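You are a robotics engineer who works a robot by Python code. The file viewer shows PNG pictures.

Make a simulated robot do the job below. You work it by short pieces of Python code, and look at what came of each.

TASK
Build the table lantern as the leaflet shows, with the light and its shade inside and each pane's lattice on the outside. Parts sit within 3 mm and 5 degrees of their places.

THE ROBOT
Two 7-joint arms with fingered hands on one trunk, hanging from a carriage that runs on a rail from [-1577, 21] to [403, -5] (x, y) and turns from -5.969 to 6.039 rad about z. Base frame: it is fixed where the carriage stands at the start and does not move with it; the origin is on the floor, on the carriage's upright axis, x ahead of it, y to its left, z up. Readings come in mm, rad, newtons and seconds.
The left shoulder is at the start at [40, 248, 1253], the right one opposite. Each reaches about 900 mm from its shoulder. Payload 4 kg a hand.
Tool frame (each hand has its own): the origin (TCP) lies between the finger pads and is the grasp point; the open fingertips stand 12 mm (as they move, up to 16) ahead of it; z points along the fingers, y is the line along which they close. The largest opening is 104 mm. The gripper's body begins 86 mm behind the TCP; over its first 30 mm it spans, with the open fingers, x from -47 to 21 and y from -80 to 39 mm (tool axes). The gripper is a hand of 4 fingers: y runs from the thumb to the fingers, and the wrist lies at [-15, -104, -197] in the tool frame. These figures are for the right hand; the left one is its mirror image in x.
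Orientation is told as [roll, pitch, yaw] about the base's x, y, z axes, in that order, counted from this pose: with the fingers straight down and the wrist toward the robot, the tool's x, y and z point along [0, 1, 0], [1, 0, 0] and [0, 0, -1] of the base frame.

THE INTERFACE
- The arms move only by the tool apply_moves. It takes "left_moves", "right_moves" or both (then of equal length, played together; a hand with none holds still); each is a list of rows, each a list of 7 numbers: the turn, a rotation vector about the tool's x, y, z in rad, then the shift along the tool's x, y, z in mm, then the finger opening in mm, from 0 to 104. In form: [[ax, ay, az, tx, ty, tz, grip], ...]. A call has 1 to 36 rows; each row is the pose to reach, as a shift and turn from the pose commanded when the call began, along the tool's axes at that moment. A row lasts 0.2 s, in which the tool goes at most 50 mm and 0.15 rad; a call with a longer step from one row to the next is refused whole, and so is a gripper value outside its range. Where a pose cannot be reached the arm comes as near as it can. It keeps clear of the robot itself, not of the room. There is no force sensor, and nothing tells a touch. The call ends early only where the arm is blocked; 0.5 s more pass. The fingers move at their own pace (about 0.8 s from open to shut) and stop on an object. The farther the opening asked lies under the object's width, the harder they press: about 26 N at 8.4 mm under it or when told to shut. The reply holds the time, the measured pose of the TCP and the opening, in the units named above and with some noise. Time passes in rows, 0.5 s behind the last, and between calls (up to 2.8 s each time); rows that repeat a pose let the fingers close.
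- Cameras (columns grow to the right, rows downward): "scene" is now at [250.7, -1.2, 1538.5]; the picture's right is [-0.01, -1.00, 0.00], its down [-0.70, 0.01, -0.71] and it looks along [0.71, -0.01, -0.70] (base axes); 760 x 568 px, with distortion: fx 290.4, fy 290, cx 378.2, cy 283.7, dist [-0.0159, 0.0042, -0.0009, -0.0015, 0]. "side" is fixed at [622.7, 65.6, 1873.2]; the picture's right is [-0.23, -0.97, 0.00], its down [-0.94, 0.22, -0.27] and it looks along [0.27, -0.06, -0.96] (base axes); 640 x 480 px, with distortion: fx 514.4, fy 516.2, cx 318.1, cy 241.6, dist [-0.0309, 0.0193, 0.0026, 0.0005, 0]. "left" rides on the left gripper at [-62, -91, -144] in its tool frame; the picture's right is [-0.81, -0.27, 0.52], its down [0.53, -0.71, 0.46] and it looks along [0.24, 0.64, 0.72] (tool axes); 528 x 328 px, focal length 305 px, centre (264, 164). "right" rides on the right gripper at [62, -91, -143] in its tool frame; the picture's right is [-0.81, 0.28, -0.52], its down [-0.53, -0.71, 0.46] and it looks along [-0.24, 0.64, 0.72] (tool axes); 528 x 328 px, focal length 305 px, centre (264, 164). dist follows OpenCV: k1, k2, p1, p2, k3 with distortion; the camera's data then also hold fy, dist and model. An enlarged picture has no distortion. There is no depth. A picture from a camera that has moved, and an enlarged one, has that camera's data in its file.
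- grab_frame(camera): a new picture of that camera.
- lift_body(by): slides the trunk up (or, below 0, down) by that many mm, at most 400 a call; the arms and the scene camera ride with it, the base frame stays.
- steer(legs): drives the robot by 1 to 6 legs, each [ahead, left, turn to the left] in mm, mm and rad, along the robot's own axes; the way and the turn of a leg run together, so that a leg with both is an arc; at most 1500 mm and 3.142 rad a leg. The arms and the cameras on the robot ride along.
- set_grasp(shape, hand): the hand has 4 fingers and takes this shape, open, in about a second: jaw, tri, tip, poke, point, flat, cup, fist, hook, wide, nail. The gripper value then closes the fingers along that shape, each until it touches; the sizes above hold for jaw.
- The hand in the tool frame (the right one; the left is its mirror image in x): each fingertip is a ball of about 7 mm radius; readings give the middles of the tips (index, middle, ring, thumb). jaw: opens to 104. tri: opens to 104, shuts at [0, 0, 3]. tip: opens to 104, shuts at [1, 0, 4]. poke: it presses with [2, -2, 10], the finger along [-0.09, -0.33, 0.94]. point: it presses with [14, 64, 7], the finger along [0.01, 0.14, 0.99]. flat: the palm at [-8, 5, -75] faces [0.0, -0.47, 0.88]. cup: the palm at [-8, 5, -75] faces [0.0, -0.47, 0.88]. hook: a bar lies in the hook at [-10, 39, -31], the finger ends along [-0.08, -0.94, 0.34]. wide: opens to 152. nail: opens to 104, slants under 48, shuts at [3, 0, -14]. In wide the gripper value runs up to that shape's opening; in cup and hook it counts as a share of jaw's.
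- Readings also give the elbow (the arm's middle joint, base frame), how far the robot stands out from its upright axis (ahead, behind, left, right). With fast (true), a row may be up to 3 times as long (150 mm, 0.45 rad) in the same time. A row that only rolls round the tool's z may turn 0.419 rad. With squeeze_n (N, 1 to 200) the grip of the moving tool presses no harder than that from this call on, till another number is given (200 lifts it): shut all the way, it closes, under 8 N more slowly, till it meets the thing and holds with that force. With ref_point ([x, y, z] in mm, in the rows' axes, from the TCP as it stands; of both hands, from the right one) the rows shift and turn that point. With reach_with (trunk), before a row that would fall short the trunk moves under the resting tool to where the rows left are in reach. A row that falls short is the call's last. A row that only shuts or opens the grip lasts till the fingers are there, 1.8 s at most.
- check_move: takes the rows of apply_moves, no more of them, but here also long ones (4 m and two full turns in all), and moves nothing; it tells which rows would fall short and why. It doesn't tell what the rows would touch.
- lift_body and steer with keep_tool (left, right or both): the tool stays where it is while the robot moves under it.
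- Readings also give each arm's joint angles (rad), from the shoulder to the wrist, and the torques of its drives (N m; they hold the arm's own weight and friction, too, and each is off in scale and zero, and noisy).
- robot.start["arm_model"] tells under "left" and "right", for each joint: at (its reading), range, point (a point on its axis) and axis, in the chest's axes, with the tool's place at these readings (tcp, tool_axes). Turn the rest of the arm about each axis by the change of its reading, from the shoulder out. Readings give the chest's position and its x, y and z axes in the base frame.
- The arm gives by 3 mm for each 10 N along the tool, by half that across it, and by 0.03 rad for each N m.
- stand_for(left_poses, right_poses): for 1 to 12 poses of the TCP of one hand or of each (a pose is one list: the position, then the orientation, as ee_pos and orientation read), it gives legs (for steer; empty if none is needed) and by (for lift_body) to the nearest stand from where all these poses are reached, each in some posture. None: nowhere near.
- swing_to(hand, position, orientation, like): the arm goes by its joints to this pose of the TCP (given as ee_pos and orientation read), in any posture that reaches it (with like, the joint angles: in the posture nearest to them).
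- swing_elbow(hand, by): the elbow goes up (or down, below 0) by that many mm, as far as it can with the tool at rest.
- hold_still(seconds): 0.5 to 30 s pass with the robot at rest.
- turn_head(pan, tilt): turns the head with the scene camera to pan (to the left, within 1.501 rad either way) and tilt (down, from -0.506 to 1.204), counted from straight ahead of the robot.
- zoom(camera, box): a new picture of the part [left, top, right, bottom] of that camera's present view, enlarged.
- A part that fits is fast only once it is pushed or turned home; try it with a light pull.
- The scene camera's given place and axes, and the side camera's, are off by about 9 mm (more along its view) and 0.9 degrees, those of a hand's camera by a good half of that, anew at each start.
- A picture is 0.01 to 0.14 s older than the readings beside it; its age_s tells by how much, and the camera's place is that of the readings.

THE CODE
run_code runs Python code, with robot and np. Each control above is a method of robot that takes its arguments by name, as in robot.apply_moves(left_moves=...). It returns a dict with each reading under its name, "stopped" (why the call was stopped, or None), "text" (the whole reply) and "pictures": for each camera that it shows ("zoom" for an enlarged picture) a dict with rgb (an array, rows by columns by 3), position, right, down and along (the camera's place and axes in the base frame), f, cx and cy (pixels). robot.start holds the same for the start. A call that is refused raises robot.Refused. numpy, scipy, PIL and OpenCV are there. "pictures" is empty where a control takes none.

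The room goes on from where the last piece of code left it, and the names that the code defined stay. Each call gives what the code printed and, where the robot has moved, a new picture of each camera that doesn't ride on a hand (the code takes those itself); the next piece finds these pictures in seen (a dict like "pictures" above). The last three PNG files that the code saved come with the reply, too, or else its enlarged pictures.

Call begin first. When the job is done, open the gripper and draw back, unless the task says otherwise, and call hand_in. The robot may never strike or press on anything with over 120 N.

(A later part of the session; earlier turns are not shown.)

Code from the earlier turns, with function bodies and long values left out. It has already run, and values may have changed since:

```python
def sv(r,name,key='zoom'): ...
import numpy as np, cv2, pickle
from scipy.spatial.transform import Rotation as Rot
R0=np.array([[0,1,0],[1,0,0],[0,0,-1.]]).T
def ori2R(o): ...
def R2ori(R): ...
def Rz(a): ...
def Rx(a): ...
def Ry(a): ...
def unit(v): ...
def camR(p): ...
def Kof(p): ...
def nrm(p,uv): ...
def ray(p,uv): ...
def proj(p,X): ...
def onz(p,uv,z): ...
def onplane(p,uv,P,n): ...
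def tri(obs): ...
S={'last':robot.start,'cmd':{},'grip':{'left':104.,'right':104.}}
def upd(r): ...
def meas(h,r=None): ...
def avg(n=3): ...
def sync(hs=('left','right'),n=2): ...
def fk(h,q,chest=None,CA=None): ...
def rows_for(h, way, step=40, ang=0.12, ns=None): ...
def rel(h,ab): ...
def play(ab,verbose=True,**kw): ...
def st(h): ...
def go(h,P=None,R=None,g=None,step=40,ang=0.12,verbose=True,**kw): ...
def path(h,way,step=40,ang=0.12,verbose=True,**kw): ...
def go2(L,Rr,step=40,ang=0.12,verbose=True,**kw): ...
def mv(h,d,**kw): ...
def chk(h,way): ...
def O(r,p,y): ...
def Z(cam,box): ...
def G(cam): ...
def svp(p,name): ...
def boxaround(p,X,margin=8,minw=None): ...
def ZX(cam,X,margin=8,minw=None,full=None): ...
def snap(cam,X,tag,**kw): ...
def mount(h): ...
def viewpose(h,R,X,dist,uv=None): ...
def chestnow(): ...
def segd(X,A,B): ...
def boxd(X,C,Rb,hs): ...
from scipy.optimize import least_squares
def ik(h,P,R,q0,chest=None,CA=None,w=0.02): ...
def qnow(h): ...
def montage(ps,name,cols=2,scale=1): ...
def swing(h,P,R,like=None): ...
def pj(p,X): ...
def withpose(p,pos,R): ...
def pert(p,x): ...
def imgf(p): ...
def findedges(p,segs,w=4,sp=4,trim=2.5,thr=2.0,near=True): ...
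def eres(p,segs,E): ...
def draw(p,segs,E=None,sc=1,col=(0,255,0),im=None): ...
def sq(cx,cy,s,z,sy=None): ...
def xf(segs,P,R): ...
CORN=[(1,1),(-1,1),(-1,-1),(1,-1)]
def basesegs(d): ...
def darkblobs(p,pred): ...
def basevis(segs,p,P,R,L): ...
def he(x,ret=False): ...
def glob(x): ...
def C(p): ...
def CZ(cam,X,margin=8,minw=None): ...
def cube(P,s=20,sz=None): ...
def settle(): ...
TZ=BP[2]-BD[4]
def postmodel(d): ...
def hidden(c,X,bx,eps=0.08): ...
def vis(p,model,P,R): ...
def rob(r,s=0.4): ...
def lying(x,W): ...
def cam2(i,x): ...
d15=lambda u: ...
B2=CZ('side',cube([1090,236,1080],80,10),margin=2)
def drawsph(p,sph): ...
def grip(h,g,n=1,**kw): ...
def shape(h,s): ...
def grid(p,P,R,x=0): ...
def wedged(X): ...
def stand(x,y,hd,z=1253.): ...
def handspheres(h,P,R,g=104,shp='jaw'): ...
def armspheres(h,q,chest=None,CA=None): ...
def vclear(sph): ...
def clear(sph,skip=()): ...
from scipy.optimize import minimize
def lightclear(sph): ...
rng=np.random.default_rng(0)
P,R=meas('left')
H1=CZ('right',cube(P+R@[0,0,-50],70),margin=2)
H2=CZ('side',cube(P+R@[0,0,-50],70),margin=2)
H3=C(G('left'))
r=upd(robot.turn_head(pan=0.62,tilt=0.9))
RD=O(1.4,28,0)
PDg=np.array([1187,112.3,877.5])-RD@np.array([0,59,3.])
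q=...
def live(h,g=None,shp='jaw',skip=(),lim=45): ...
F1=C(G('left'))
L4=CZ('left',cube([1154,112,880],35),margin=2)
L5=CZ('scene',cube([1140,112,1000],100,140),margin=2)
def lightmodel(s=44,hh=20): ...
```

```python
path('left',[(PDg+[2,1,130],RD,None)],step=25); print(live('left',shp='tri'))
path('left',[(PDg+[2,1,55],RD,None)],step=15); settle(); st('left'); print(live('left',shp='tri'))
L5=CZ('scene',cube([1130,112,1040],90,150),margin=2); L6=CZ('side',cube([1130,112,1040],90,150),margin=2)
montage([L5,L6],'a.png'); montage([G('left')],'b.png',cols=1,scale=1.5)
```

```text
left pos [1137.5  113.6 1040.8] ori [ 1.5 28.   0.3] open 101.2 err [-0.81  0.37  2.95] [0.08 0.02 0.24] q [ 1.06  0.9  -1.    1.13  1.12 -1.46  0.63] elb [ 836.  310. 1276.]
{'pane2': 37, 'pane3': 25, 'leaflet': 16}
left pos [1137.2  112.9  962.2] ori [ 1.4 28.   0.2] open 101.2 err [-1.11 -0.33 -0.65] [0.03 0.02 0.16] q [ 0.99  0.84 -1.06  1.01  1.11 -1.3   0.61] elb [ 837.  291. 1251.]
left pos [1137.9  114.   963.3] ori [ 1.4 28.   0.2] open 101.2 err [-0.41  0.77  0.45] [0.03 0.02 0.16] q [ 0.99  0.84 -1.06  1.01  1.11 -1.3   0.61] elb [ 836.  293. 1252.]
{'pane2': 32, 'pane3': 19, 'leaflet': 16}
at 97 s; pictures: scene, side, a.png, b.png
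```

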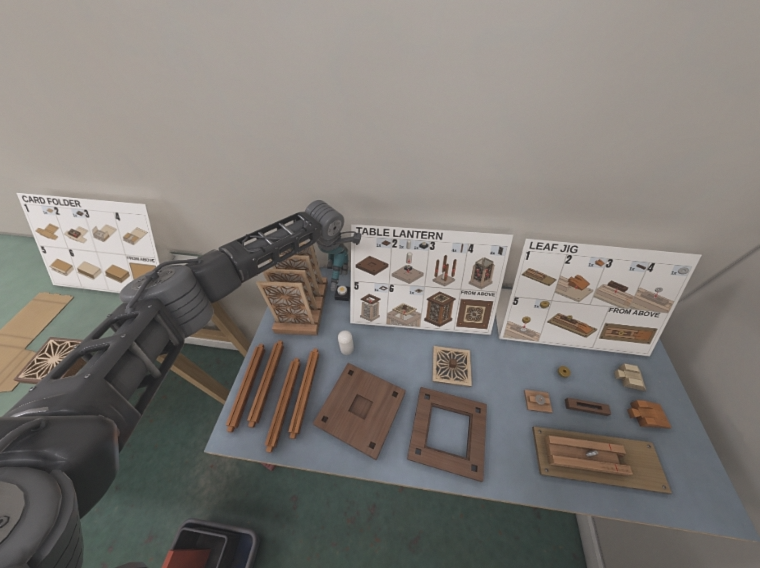

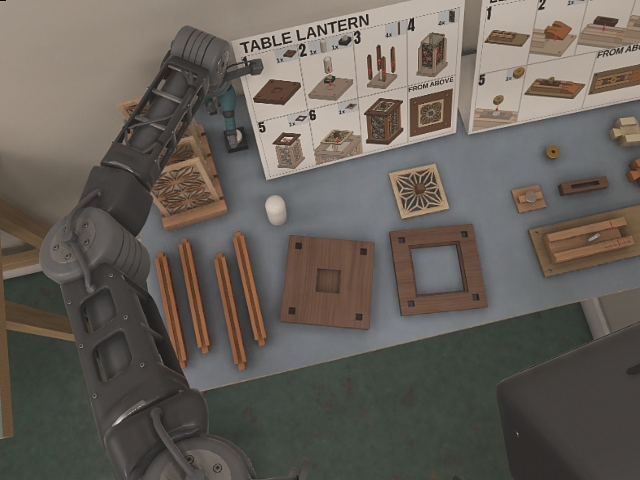

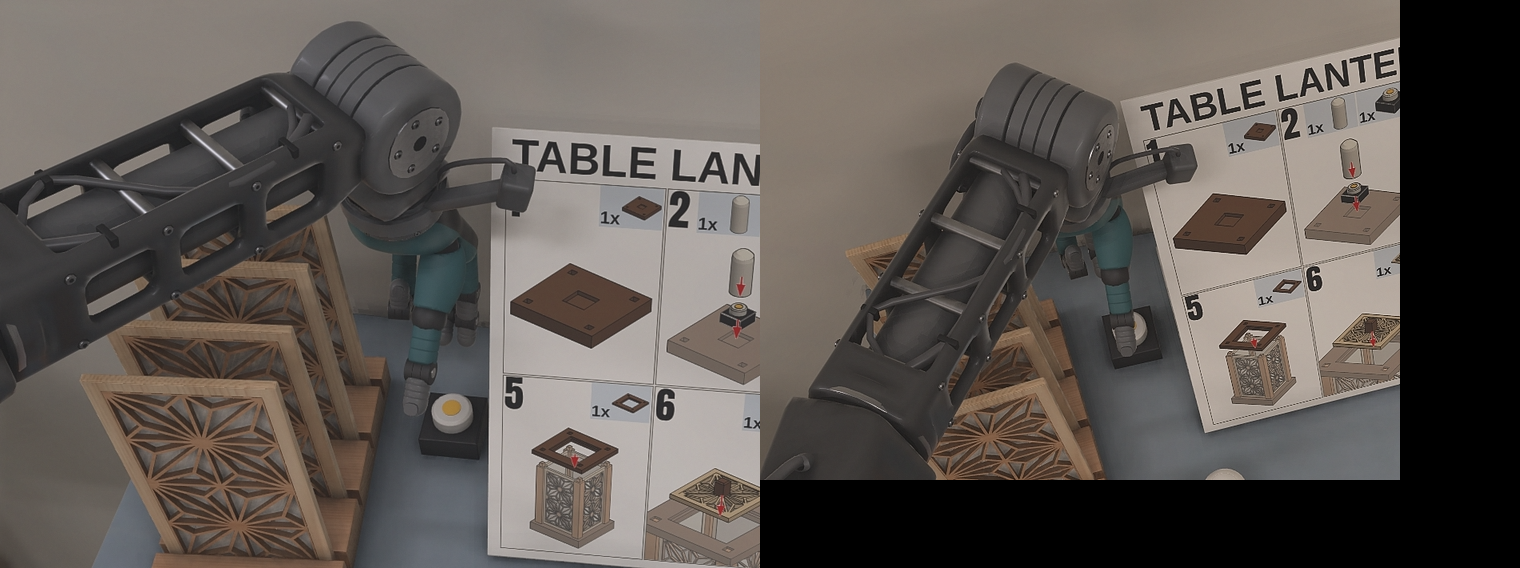

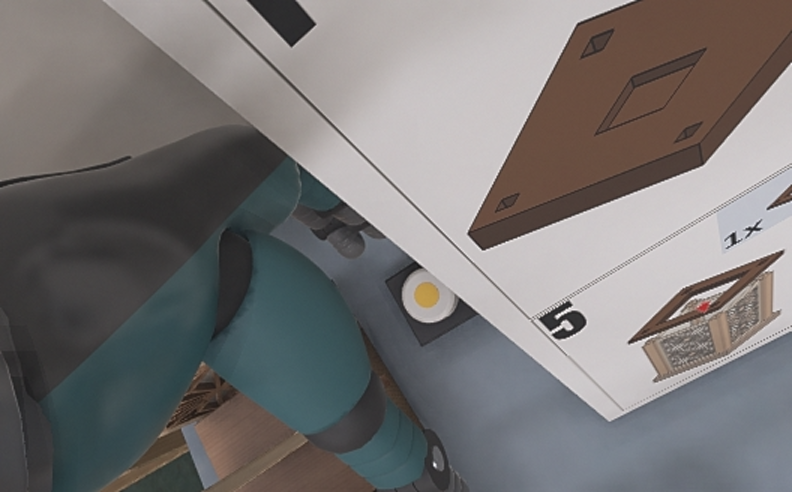

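```python
def dragpose(x,roll):
    R=O(roll,28,0); return np.array([x,113,878.])-R@np.array([0,59,3.]),R
q=qnow('left')
for x_,ro in ((1189,1.4),(1140,2.5),(1100,5),(1070,7)):
    P,R=dragpose(x_,ro); q,e=ik('left',P,R,q); print(x_,{k:v for k,v in clear(handspheres('left',P,R,104,'tri')+armspheres('left',q)).items() if v<30})
path('left',[(*dragpose(1189,1.4),None)],step=10); print(live('left',shp='tri'))
path('left',[(*dragpose(1135,2.5),None)],step=8); settle(); st('left'); print(live('left',shp='tri'))
L5=CZ('scene',cube([1100,112,1000],90,150),margin=2); L6=CZ('side',cube([1100,112,1000],90,150),margin=2)
montage([L5,L6],'a.png'); montage([G('left')],'b.png',cols=1,scale=1.5)
```

```text
1189 {'table': 7, 'pane1': 20, 'pane2': 18, 'pane3': 20, 'leaflet': 14}
1140 {'table': 7, 'pane0': 19, 'pane1': 18, 'pane2': 19, 'pane3': 29, 'leaflet': 13}
1100 {'table': 6, 'shade': 19, 'pane0': 22, 'pane1': 20, 'pane2': 23, 'leaflet': 12}
1070 {'table': 6, 'shade': 16, 'pane0': 22, 'pane1': 20, 'leaflet': 13}
left pos [1136.7  113.8  908.6] ori [ 1.5 28.1  0.2] open 101.2 err [-1.61  0.87  0.25] [0.08 0.13 0.19] q [ 0.94  0.76 -1.06  0.87  1.09 -1.2   0.56] elb [ 832.  271. 1230.]
{'table': 7, 'rack': 41, 'pane0': 29, 'pane1': 19, 'pane2': 17, 'pane3': 19, 'leaflet': 15}
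left pos [1084.9  114.1  909.6] ori [ 2.8 27.8  0.4] open 101.2 err [0.59 1.23 1.25] [ 0.22 -0.21  0.28] q [ 0.85  0.92 -1.1   1.23  1.07 -1.22  0.77] elb [ 819.  326. 1235.]
left pos [1084.8  114.2  909.3] ori [ 2.7 27.9  0.3] open 101.2 err [0.49 1.33 0.95] [ 0.17 -0.1   0.2 ] q [ 0.85  0.92 -1.1   1.22  1.08 -1.22  0.76] elb [ 819.  326. 1235.]
{'table': 8, 'rack': 37, 'pane0': 20, 'pane1': 16, 'pane2': 17, 'pane3': 30, 'leaflet': 15}
at 100 s; pictures: scene, side, a.png, b.png
```

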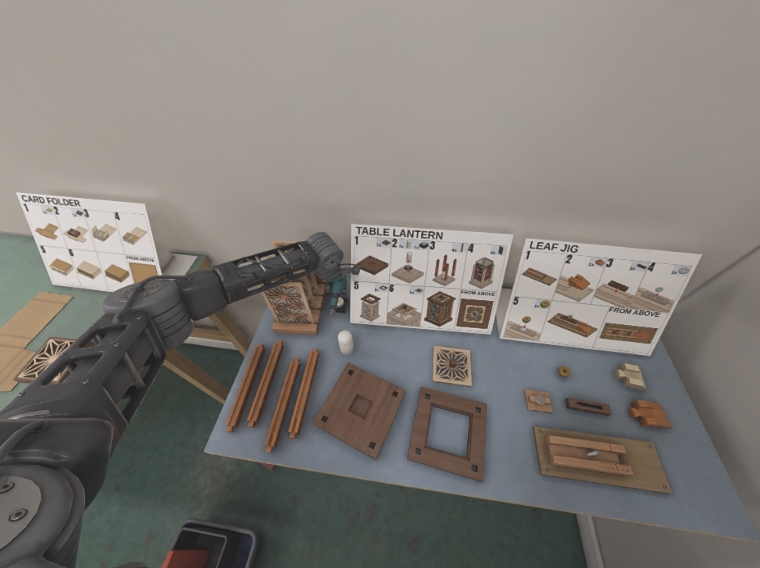

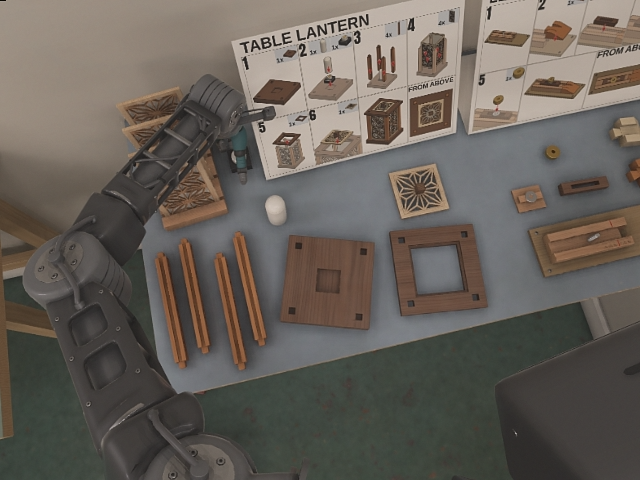

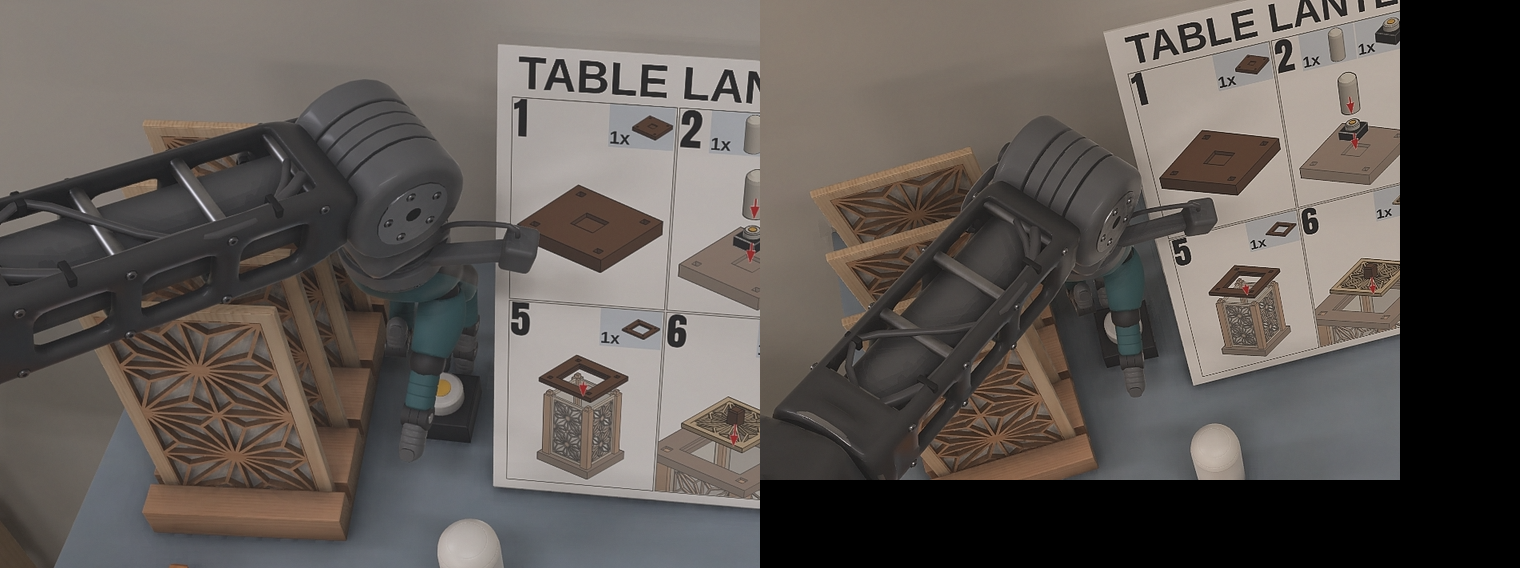

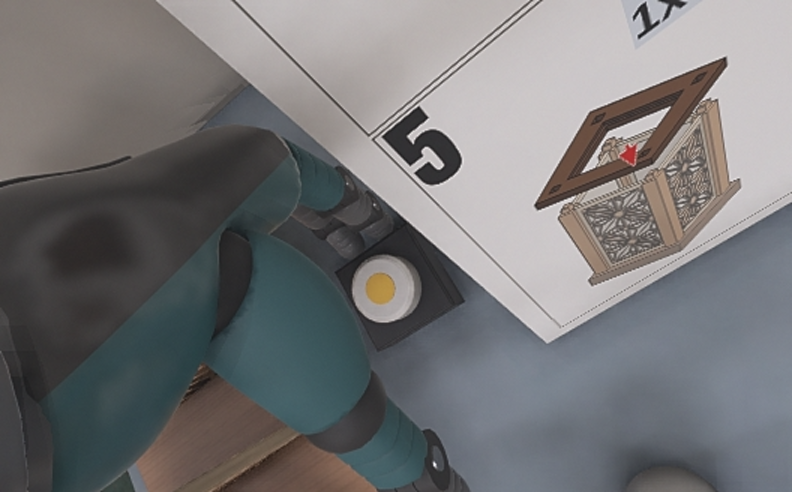

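```python
def dragpose(x,roll,yaw=0,y=113):
    R=Rx(np.radians(roll))@O(0,28,yaw); return np.array([x,y,878.])-R@np.array([0,59,3.]),R
q=qnow('left'); ways=[(1100,5,-2,113),(1070,7,-7,113),(1048,8,-12,113)]
for w_ in ways:
    P,R=dragpose(*w_); q,e=ik('left',P,R,q); print(w_,{k:v for k,v in clear(handspheres('left',P,R,104,'tri')+armspheres('left',q)).items() if v<30})
for X,yaw in (([1022,115,882],-12),([1030,115,882],-5),([1040,113,882],0)):
    R=O(0,0,yaw); q,e=ik('left',X,R,q); print(X,e,{k:v for k,v in clear(handspheres('left',np.array(X),R,62,'tri')+armspheres('left',q)).items() if v<30})
```

```text
(1100, 5, -2, 113) {'table': 6, 'shade': 18, 'pane0': 23, 'pane1': 22, 'pane2': 24, 'leaflet': 11}
(1070, 7, -7, 113) {'table': 6, 'shade': 22, 'pane0': 22, 'pane1': 22, 'leaflet': 12}
(1048, 8, -12, 113) {'table': 6, 'shade': 29, 'pane0': 22, 'pane1': 25, 'leaflet': 16}
[1022, 115, 882] 5.214052020944508e-05 {'table': 8, 'rack': 29, 'shade': 21, 'pane0': 5, 'pane1': 18, 'leaflet': 16}
[1030, 115, 882] 4.8429447841089865e-06 {'table': 8, 'rack': 29, 'shade': 16, 'pane0': 5, 'pane1': 14, 'leaflet': 18}
[1040, 113, 882] 2.820405264128953e-06 {'table': 8, 'rack': 29, 'shade': 9, 'pane0': 7, 'pane1': 11, 'leaflet': 19}
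at 100 s; pictures: none, as the robot has not moved
```

```python
path('left',[(*dragpose(*w_),None) for w_ in ways[:2]]+[(*dragpose(1052,8,-11,112),None)],step=8); print(live('left',shp='tri'))
P,R=S['cmd']['left']
path('left',[(P+[5,0,0],R,None),(P+[5,0,50],R,None)],step=12)
RV=O(5,5,-10)
q=qnow('left')
for s_ in np.linspace(0,1,5):
    Pi=(P+[5,0,50])*(1-s_)+np.array([1005,108,985])*s_; Ri=R@Rot.from_rotvec(Rot.from_matrix(R.T@RV).as_rotvec()*s_).as_matrix(); q,e=ik('left',Pi,Ri,q)
    print({k:v for k,v in clear(handspheres('left',Pi,Ri,104,'tri')+armspheres('left',q)).items() if v<30})
settle()
L4=CZ('left',cube([1025,115,880],35),margin=2); L5=CZ('scene',cube([1025,115,880],35),margin=2); L6=CZ('side',cube([1025,115,880],35),margin=2)
montage([L4,L5,L6],'a.png')
```

```text
left pos [1000.9  116.8  912.1] ori [ 9.1 29.5 -6.6] open 101.2 err [-1.35 -0.55  2.7 ] [ 0.11  0.21 -0.02] q [ 0.78  1.05 -1.15  1.57  0.99 -1.3   0.84] elb [ 800.  365. 1246.]
{'table': 8, 'rack': 35, 'shade': 27, 'pane0': 25, 'pane1': 26, 'leaflet': 14}
left pos [1004.7  116.5  961.1] ori [ 9.  29.3 -6.6] open 101.2 err [-2.55 -0.85  1.7 ] [0.   0.1  0.04] q [ 0.82  1.1  -1.1   1.65  1.04 -1.4   0.83] elb [ 799.  375. 1261.]
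{'pane0': 24, 'pane1': 24, 'leaflet': 28}
{'pane0': 24, 'pane1': 26}
{'pane0': 22, 'pane1': 29}
{'pane0': 22}
{'pane0': 22}
at 105 s; pictures: scene, side, a.png
```

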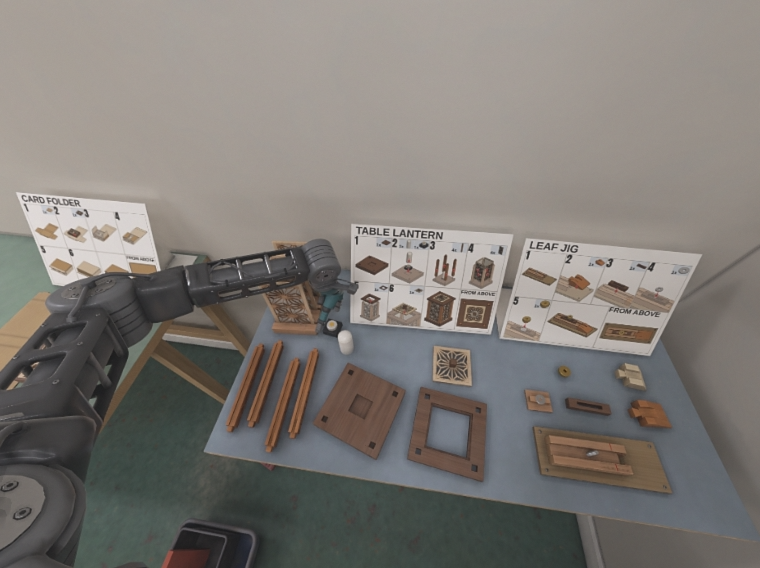

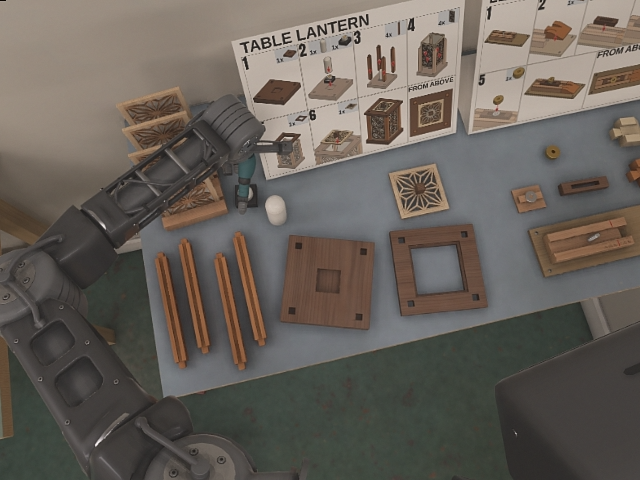

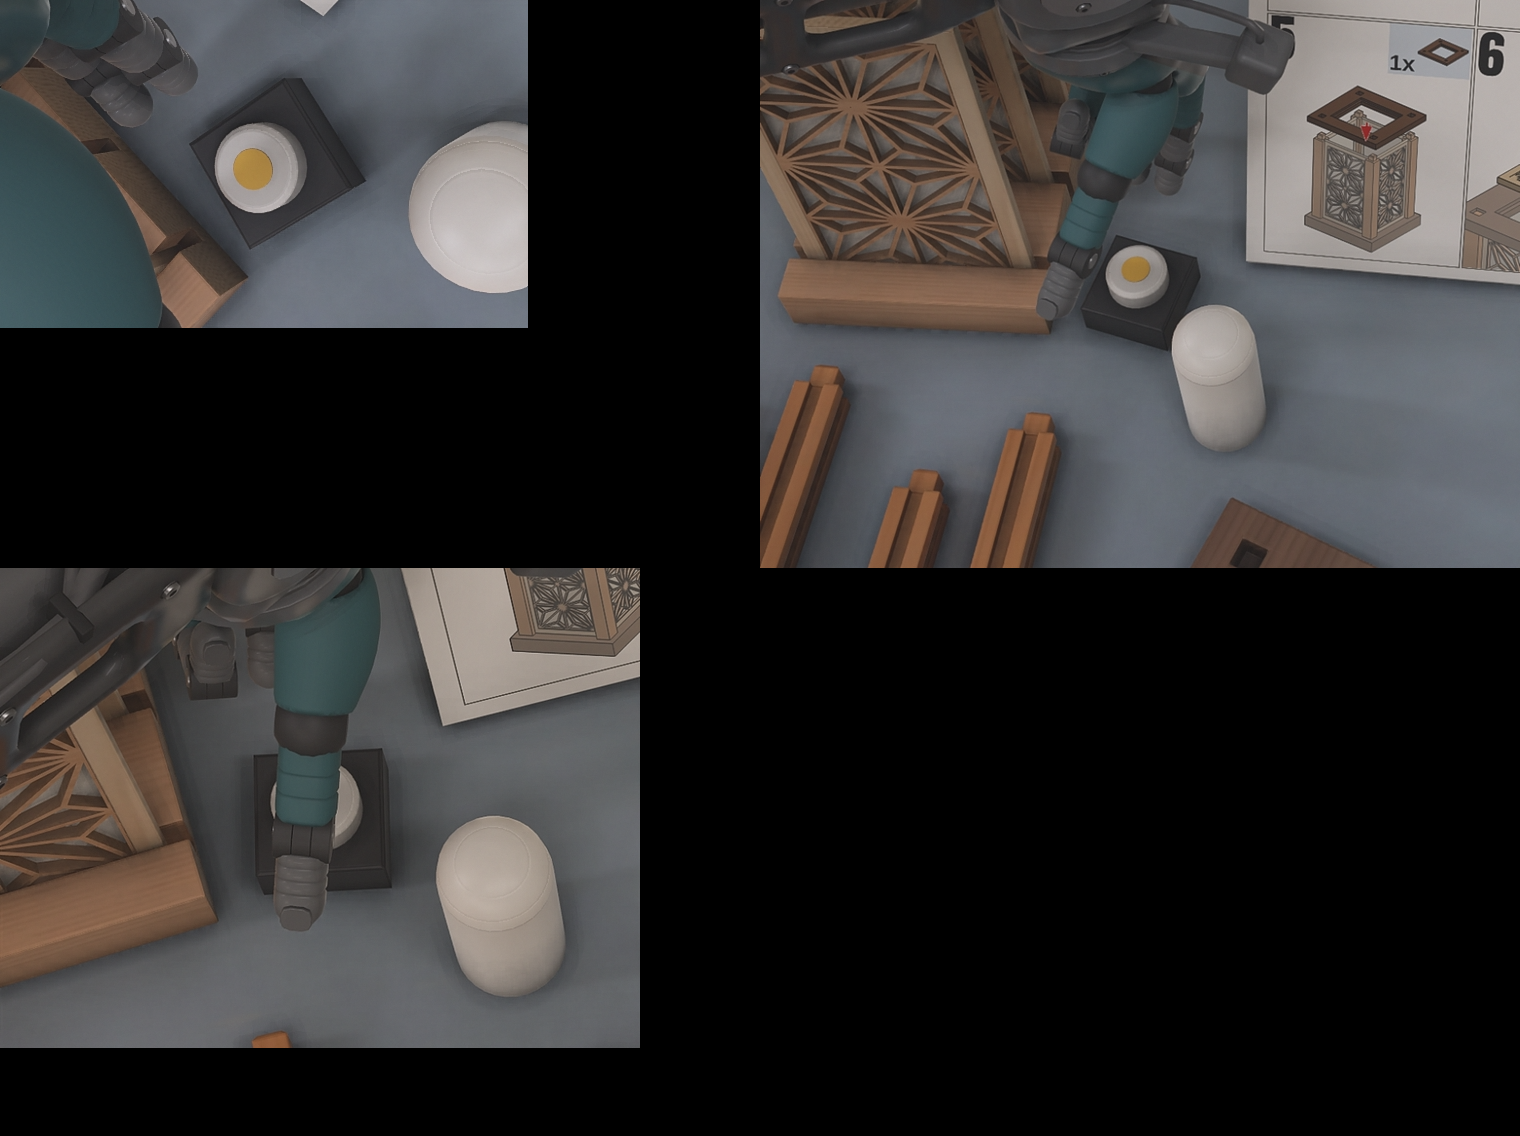

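```python
lib10=r'''
def fitpose(model,pics,P,R,ws=(10,6,4,2.5),sig=(5,5,5,.1,.1,.1),mask=None,sp=4,verbose=True,wts=None):
    P0=np.array(P,float); R0_=R; x=np.zeros(6); sig=np.array(sig,float)
    pose=lambda x:(P0+x[:3],Rot.from_rotvec(x[3:]).as_matrix()@R0_)
    for w in ws:
        Es=[findedges(p,vis(p,model,*pose(x)),w,sp=sp) for p in pics]
        if mask: Es=[E[mask(p,E)] if len(E) else E for p,E in zip(pics,Es)]
        def f(x):
            sg=xf(model[0],*pose(x))
            return np.concatenate([rob(eres(p,sg,E),w/5)*0.5*(1 if wts is None else wts[i]) for i,(p,E) in enumerate(zip(pics,Es))]+[x/sig])
        x=least_squares(f,x,x_scale=[1,1,1,.01,.01,.01],max_nfev=25).x
    sg=xf(model[0],*pose(x))
    if verbose: print('fit',[(p['cam'],len(E),round(float(np.median(np.abs(eres(p,sg,E)/E[:,3]))),2) if len(E) else None) for p,E in zip(pics,Es)])
    return pose(x)
def show(model,pics,P,R,name,cols=2,extra=None,sc=1):
    ims=[]
    for p in pics:
        im=draw(p,vis(p,model,P,R),sc=sc)
        if extra is not None: im=draw(p,extra,sc=sc,col=(255,255,0),im=im)
        ims.append(im)
    montage(ims,name,cols)
def eul(R): return np.round(np.degrees(Rot.from_matrix(R).as_euler('xyz')),2)
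def circ(r,z,n=24): 
    a=np.linspace(0,2*np.pi,n+1); c=np.c_[r*np.cos(a),r*np.sin(a),np.full(n+1,z)]; return [(c[i],c[i+1]) for i in range(n)]
FLAT=(8,8,.01,1e-4,1e-4,.2)
'''
open('lib10.py','w').write(lib10); exec(lib10)
c1=onz(L4,(253,168),TZ+33); print(c1,onz(L5,(1135-760,269),TZ+33))
LM=lightmodel()
for pics in ([L4],[L5],[L6],[L4,L6]):
    Pl,Rl=fitpose(LM,pics,[c1[0],c1[1],TZ],Rz(-0.19),sig=FLAT); print(Pl,eul(Rl))
show(LM,[L4,L5,L6],Pl,Rl,'a.png',extra=xf(circ(15.5,20)+circ(15.5,31)+circ(7,33),Pl,Rl))
```

```text
[1023.33  116.91  896.56] [1023.12  118.03  896.56]
fit [('left', 189, 0.35)]
[1023.27  117.33  863.56] [ -0.    -0.   -10.74]
fit [('scene', 133, 0.31)]
[1023.15  117.81  863.56] [  0.     0.   -10.54]
fit [('side', 188, 0.35)]
[1023.42  116.76  863.56] [  0.     0.   -10.61]
fit [('left', 189, 0.29), ('side', 188, 0.47)]
[1023.24  116.87  863.56] [  0.    -0.   -10.74]
at 105 s; pictures: a.png
```

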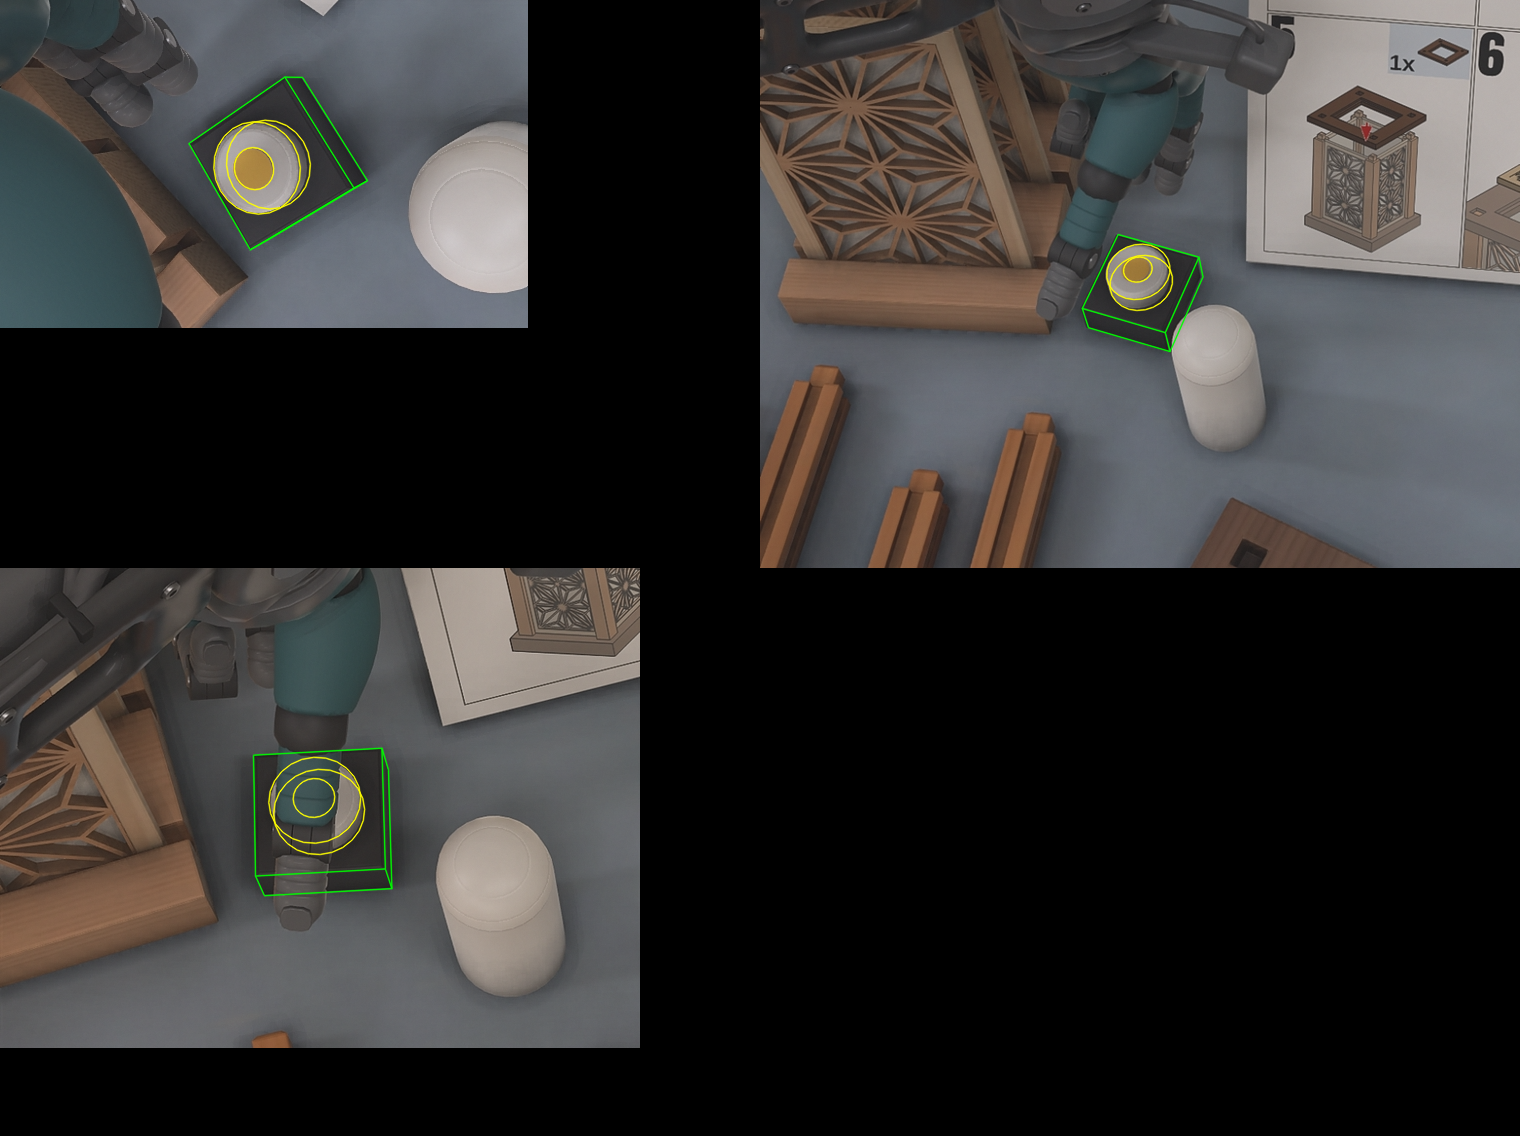

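```python
RG=Rl@Rx(np.radians(5))@R0; PG=Pl+Rl@np.array([0,-3,18.2])
q=qnow('left')
for dz in (70,30,0):
    q,e=ik('left',PG+[0,0,dz],RG,q); print({k:v for k,v in clear(handspheres('left',PG+[0,0,dz],RG,64,'tri')+armspheres('left',q)).items() if v<30})
path('left',[(PG+[-10,-3,95],RG,64)],step=20,ang=0.08)
path('left',[(PG+[0,0,30],RG,64)],step=15)
path('left',[(PG,RG,64)],step=8); settle(); st('left'); print(live('left',shp='tri'), S['last']['left_fingertips'])
L4=CZ('left',cube(Pl+[0,0,15],35),margin=2); L5=CZ('scene',cube(Pl+[0,0,15],35),margin=2)
montage([L4,L5],'a.png')
```

```text
{'pane0': 15, 'pane1': 25}
{'shade': 22, 'pane0': 15, 'pane1': 25, 'leaflet': 21}
{'table': 7, 'shade': 12, 'pane0': 15, 'pane1': 25, 'leaflet': 13}
left pos [1011.6  110.5  979.5] ori [  5.2  -0.1 -10.7] open 63.2 err [-1.08 -0.42  2.74] [ 0.2  -0.1   0.09] q [ 0.65  1.31 -1.11  2.02  0.51 -1.08  1.25] elb [ 763.  428. 1288.]
left pos [1022.7  113.9  911.6] ori [  5.2   0.1 -10.7] open 63.2 err [ 0.02 -0.02 -0.16] [0.18 0.08 0.08] q [ 0.62  1.22 -1.19  1.85  0.4  -0.96  1.3 ] elb [ 768.  413. 1259.]
left pos [1022.7  114.1  882.2] ori [  5.2   0.  -10.7] open 63.2 err [0.02 0.18 0.44] [ 0.15 -0.03  0.09] q [ 0.58  1.17 -1.2   1.78  0.34 -0.92  1.33] elb [ 766.  403. 1245.]
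left pos [1022.7  114.1  881.8] ori [  5.2   0.  -10.7] open 63.2 err [0.02 0.18 0.04] [ 0.15 -0.03  0.09] q [ 0.58  1.17 -1.2   1.78  0.34 -0.92  1.33] elb [ 766.  403. 1245.]
{'table': 7, 'rack': 33, 'shade': 12, 'pane0': 15, 'pane1': 25, 'leaflet': 13} [[-8.1, 39.6, 3.8], [9.0, 38.5, 4.6], [25.2, -7.1, -54.4], [-0.4, -39.2, 3.5]]
at 110 s; pictures: scene, side, a.png
```

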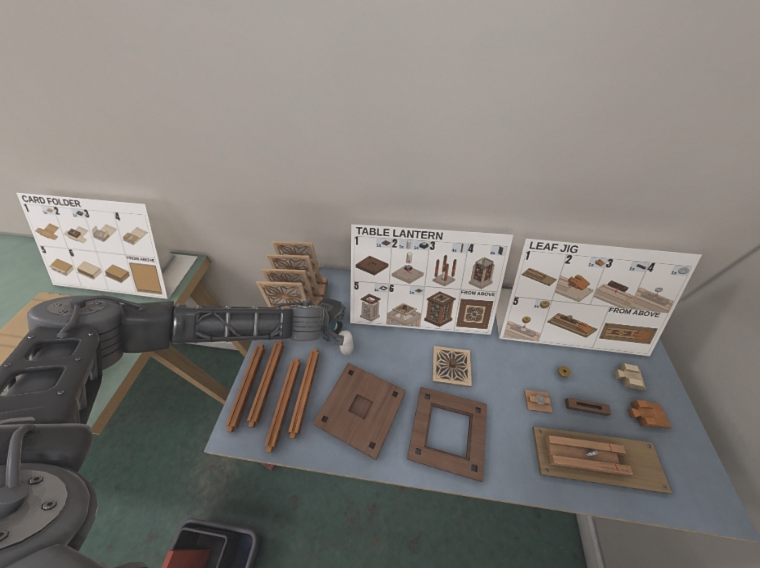

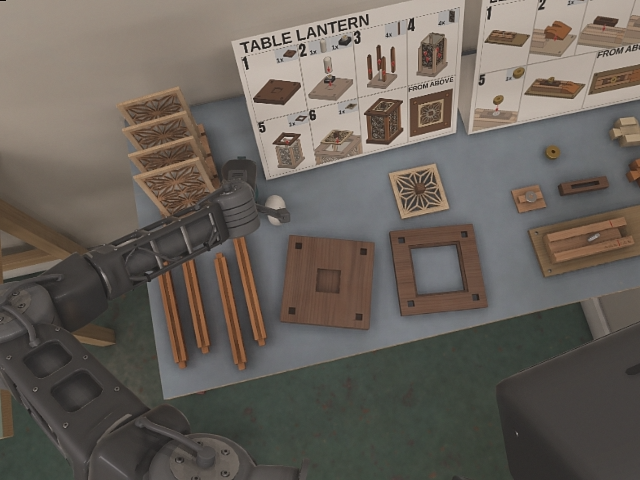

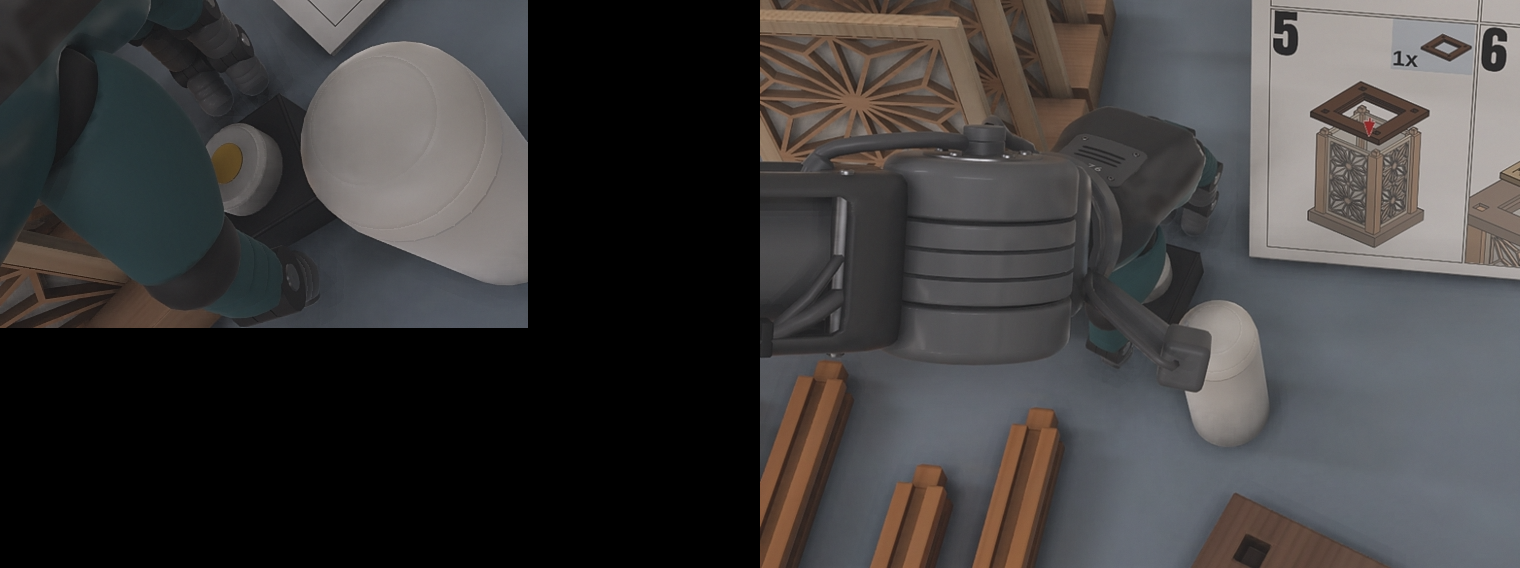

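```python
B3=CZ('side',cube([1090,236,1080],80,10),margin=2)
print(B3['f'],B3['cx'],B3['cy'],B2['f'],B2['cx'],B2['cy'])
montage([B2,B3],'a.png')
a=robot.start['pictures']['side']['rgb'][60:260,90:300]; b=G('side')['rgb'][60:260,90:300]
montage([a,b],'b.png',scale=3)
```

```text
2147.4 1008.4 690.2 2147.4 1008.4 690.2
at 110 s; pictures: a.png, b.png
```

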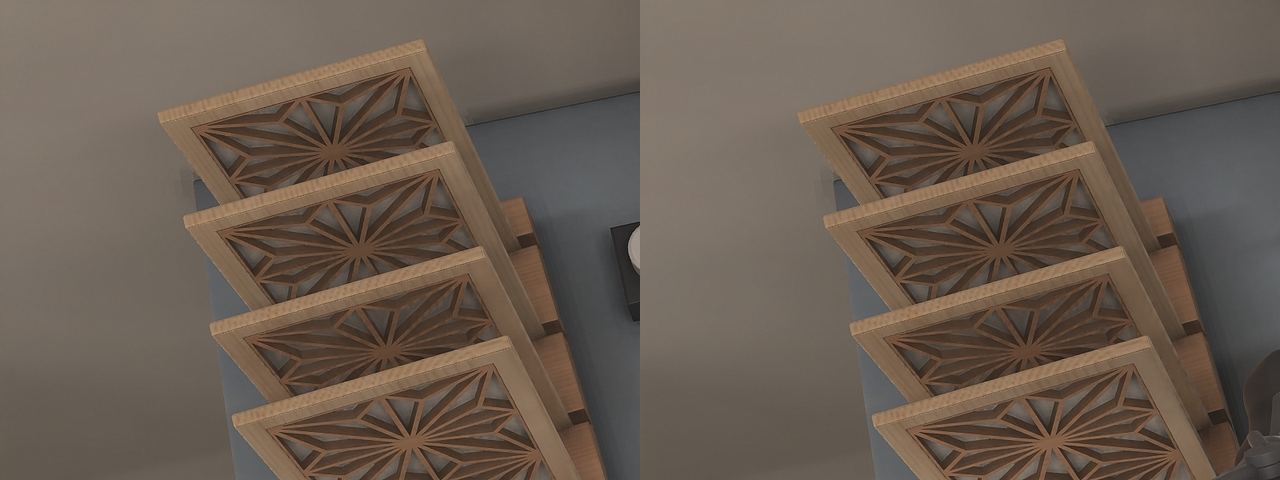

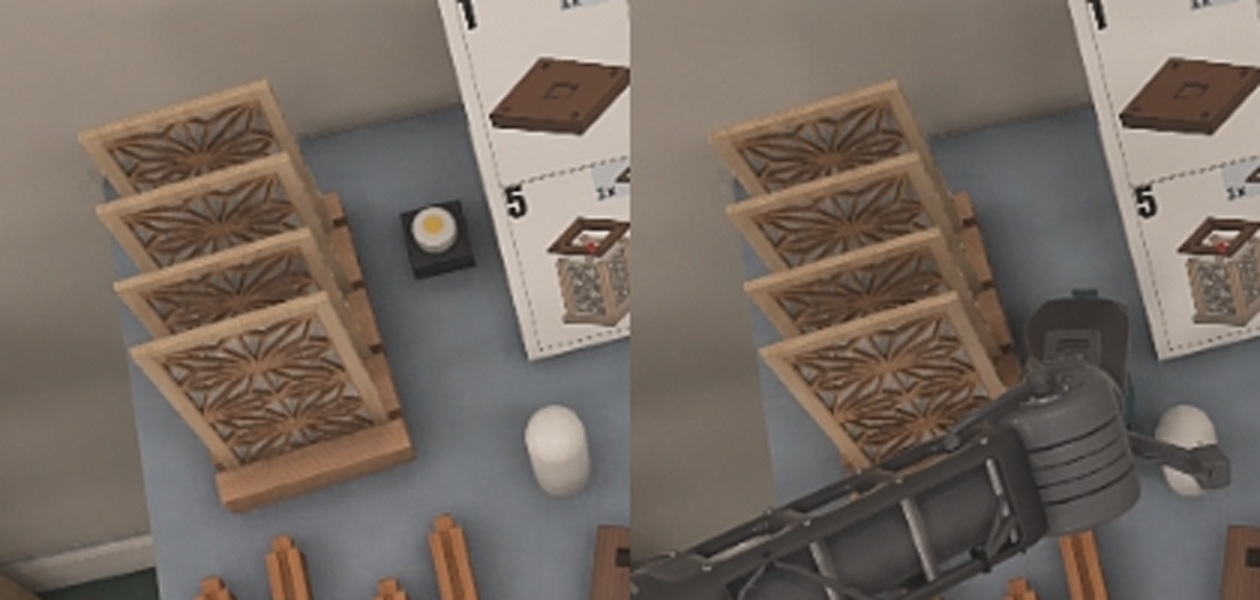

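```python
r=grip('left',0,n=2,squeeze_n=12); print(r['left_opening'],r['left_fingertips'])
path('left',[(PG+[0,0,25],RG,0)],step=8); print(S['last']['left_opening'])
path('left',[(PG+[-5,-3,115],RG,0)],step=20); settle(); print(S['last']['left_opening'],S['last']['left_fingertips'])
def inhand(h,P,R,r=None):
    Ph,Rh=meas(h,r); return Rh.T@(P-Ph),Rh.T@R
def outhand(h,t,Rr):
    Ph,Rh=meas(h); return Ph+Rh@t,Rh@Rr
tl,Rlh=RG.T@(Pl-PG),RG.T@Rl
Pe,Re=outhand('left',tl,Rlh)
L4=CZ('left',cube(Pe+[0,0,15],35),margin=2); L5=CZ('scene',cube(Pe+[0,0,15],35),margin=2)
show(LM,[L4,L5],Pe,Re,'a.png')
```

```text
38.5 [[-8.6, 24.1, 4.5], [8.1, 25.9, 4.3], [24.8, -7.9, -60.8], [0.4, -28.8, 2.9]]
left pos [1021.9  113.5  906.2] ori [  5.2   0.  -10.7] open 38.2 err [-0.78 -0.42 -0.56] [ 0.15 -0.03  0.09] q [ 0.6   1.21 -1.18  1.84  0.39 -0.96  1.31] elb [ 767.  409. 1257.]
38.2
left pos [1017.4  110.8  996.9] ori [  5.2   0.  -10.7] open 38.2 err [-0.28 -0.12  0.14] [ 0.21 -0.04  0.03] q [ 0.68  1.33 -1.09  2.03  0.56 -1.09  1.22] elb [ 762.  428. 1293.]
38.2 [[-8.6, 24.1, 4.5], [8.1, 25.9, 4.3], [25.2, -4.9, -64.8], [-1.0, -29.2, 3.4]]
at 115 s; pictures: scene, side, a.png
```

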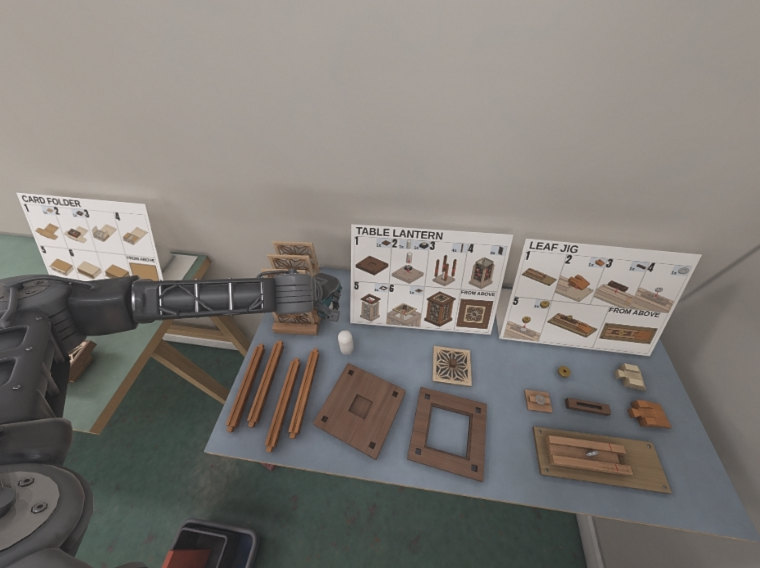

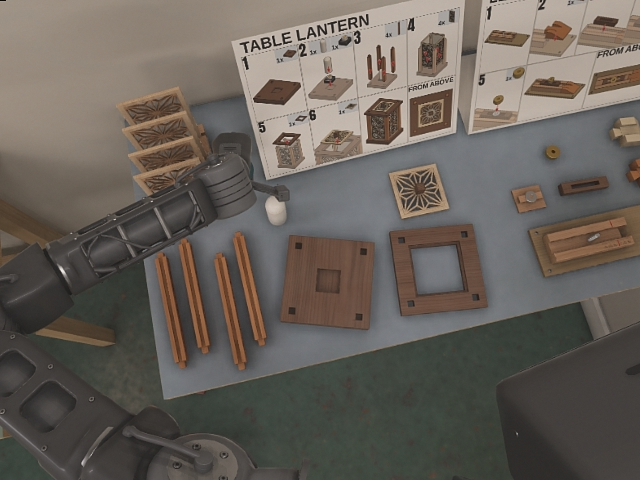

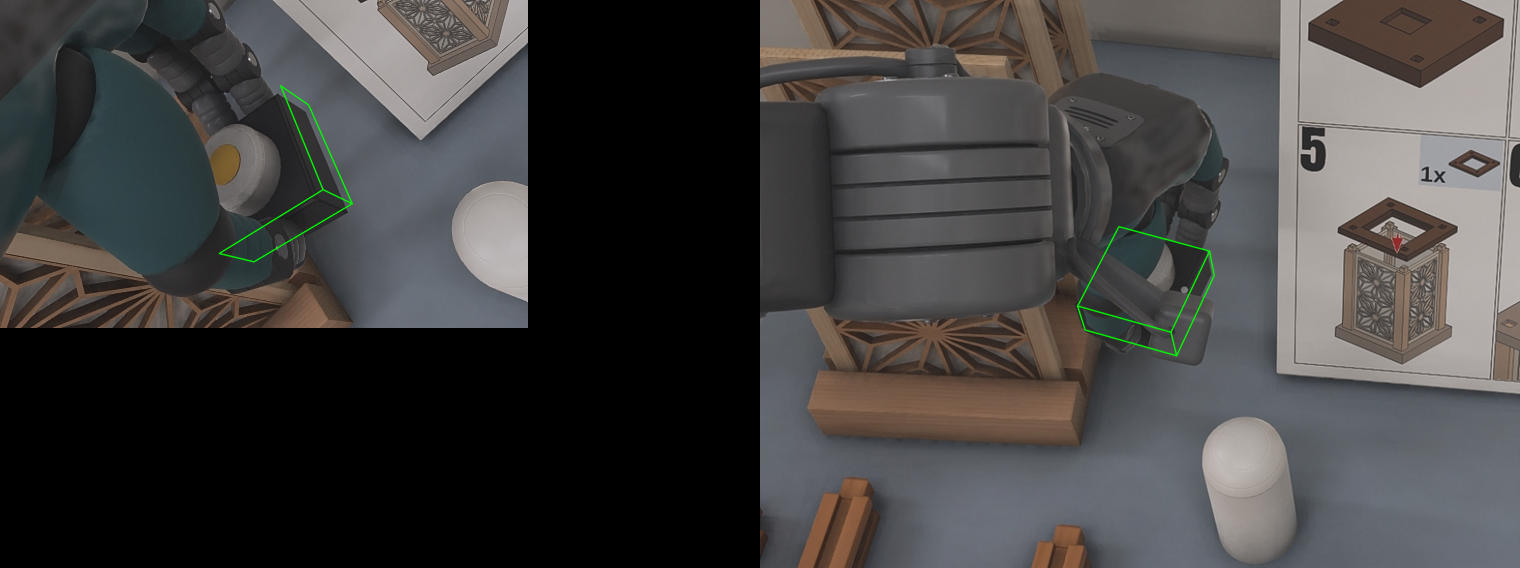

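```python
path('left',[([960,85,1060],RG,0),([900,40,1080],RG,0)],step=25)
r=upd(robot.steer(legs=[[0,0,0.493],[-140,0,0]],keep_tool='left')); print(r['text'][:200]); print(r['robot x, y, heading'],r['left_ee_pos'],r['right_ee_pos'],r['chest position'])
r=upd(robot.lift_body(by=-110,keep_tool='left')); print(r['left_ee_pos'],r['right_ee_pos'],r['chest position'],r['left_opening'])
r=upd(robot.turn_head(pan=0.0,tilt=1.0))
sync(n=1)
```

```text
left pos [ 899.6   38.9 1081.1] ori [  5.2   0.1 -10.8] open 37.6 err [-0.4 -1.1  1.1] [ 0.16  0.03 -0.03] q [ 0.81  1.25 -1.09  2.42  0.59 -1.55  1.4 ] elb [ 780.  409. 1288.]
time_s: 125.2
left_ee_pos: [897.9, 40.8, 1080.8]
left_orientation: [0.093, -0.002, -0.185]
left_opening: 37.3
left_shape: tri
left_fingertips: [[-8.6, 24.1, 4.5], [9.2, 25.5, 3.8], [26.3, -4.5, -64.8]
[253.5, -5.5, -0.012] [897.9, 40.8, 1080.8] [711.2, -338.3, 1279.1] [252.5, -3.0, 1366.6]
[898.1, 41.0, 1081.3] [711.5, -337.8, 1169.1] [251.7, -2.7, 1258.6] 37.3
at 129 s; pictures: scene, side
```

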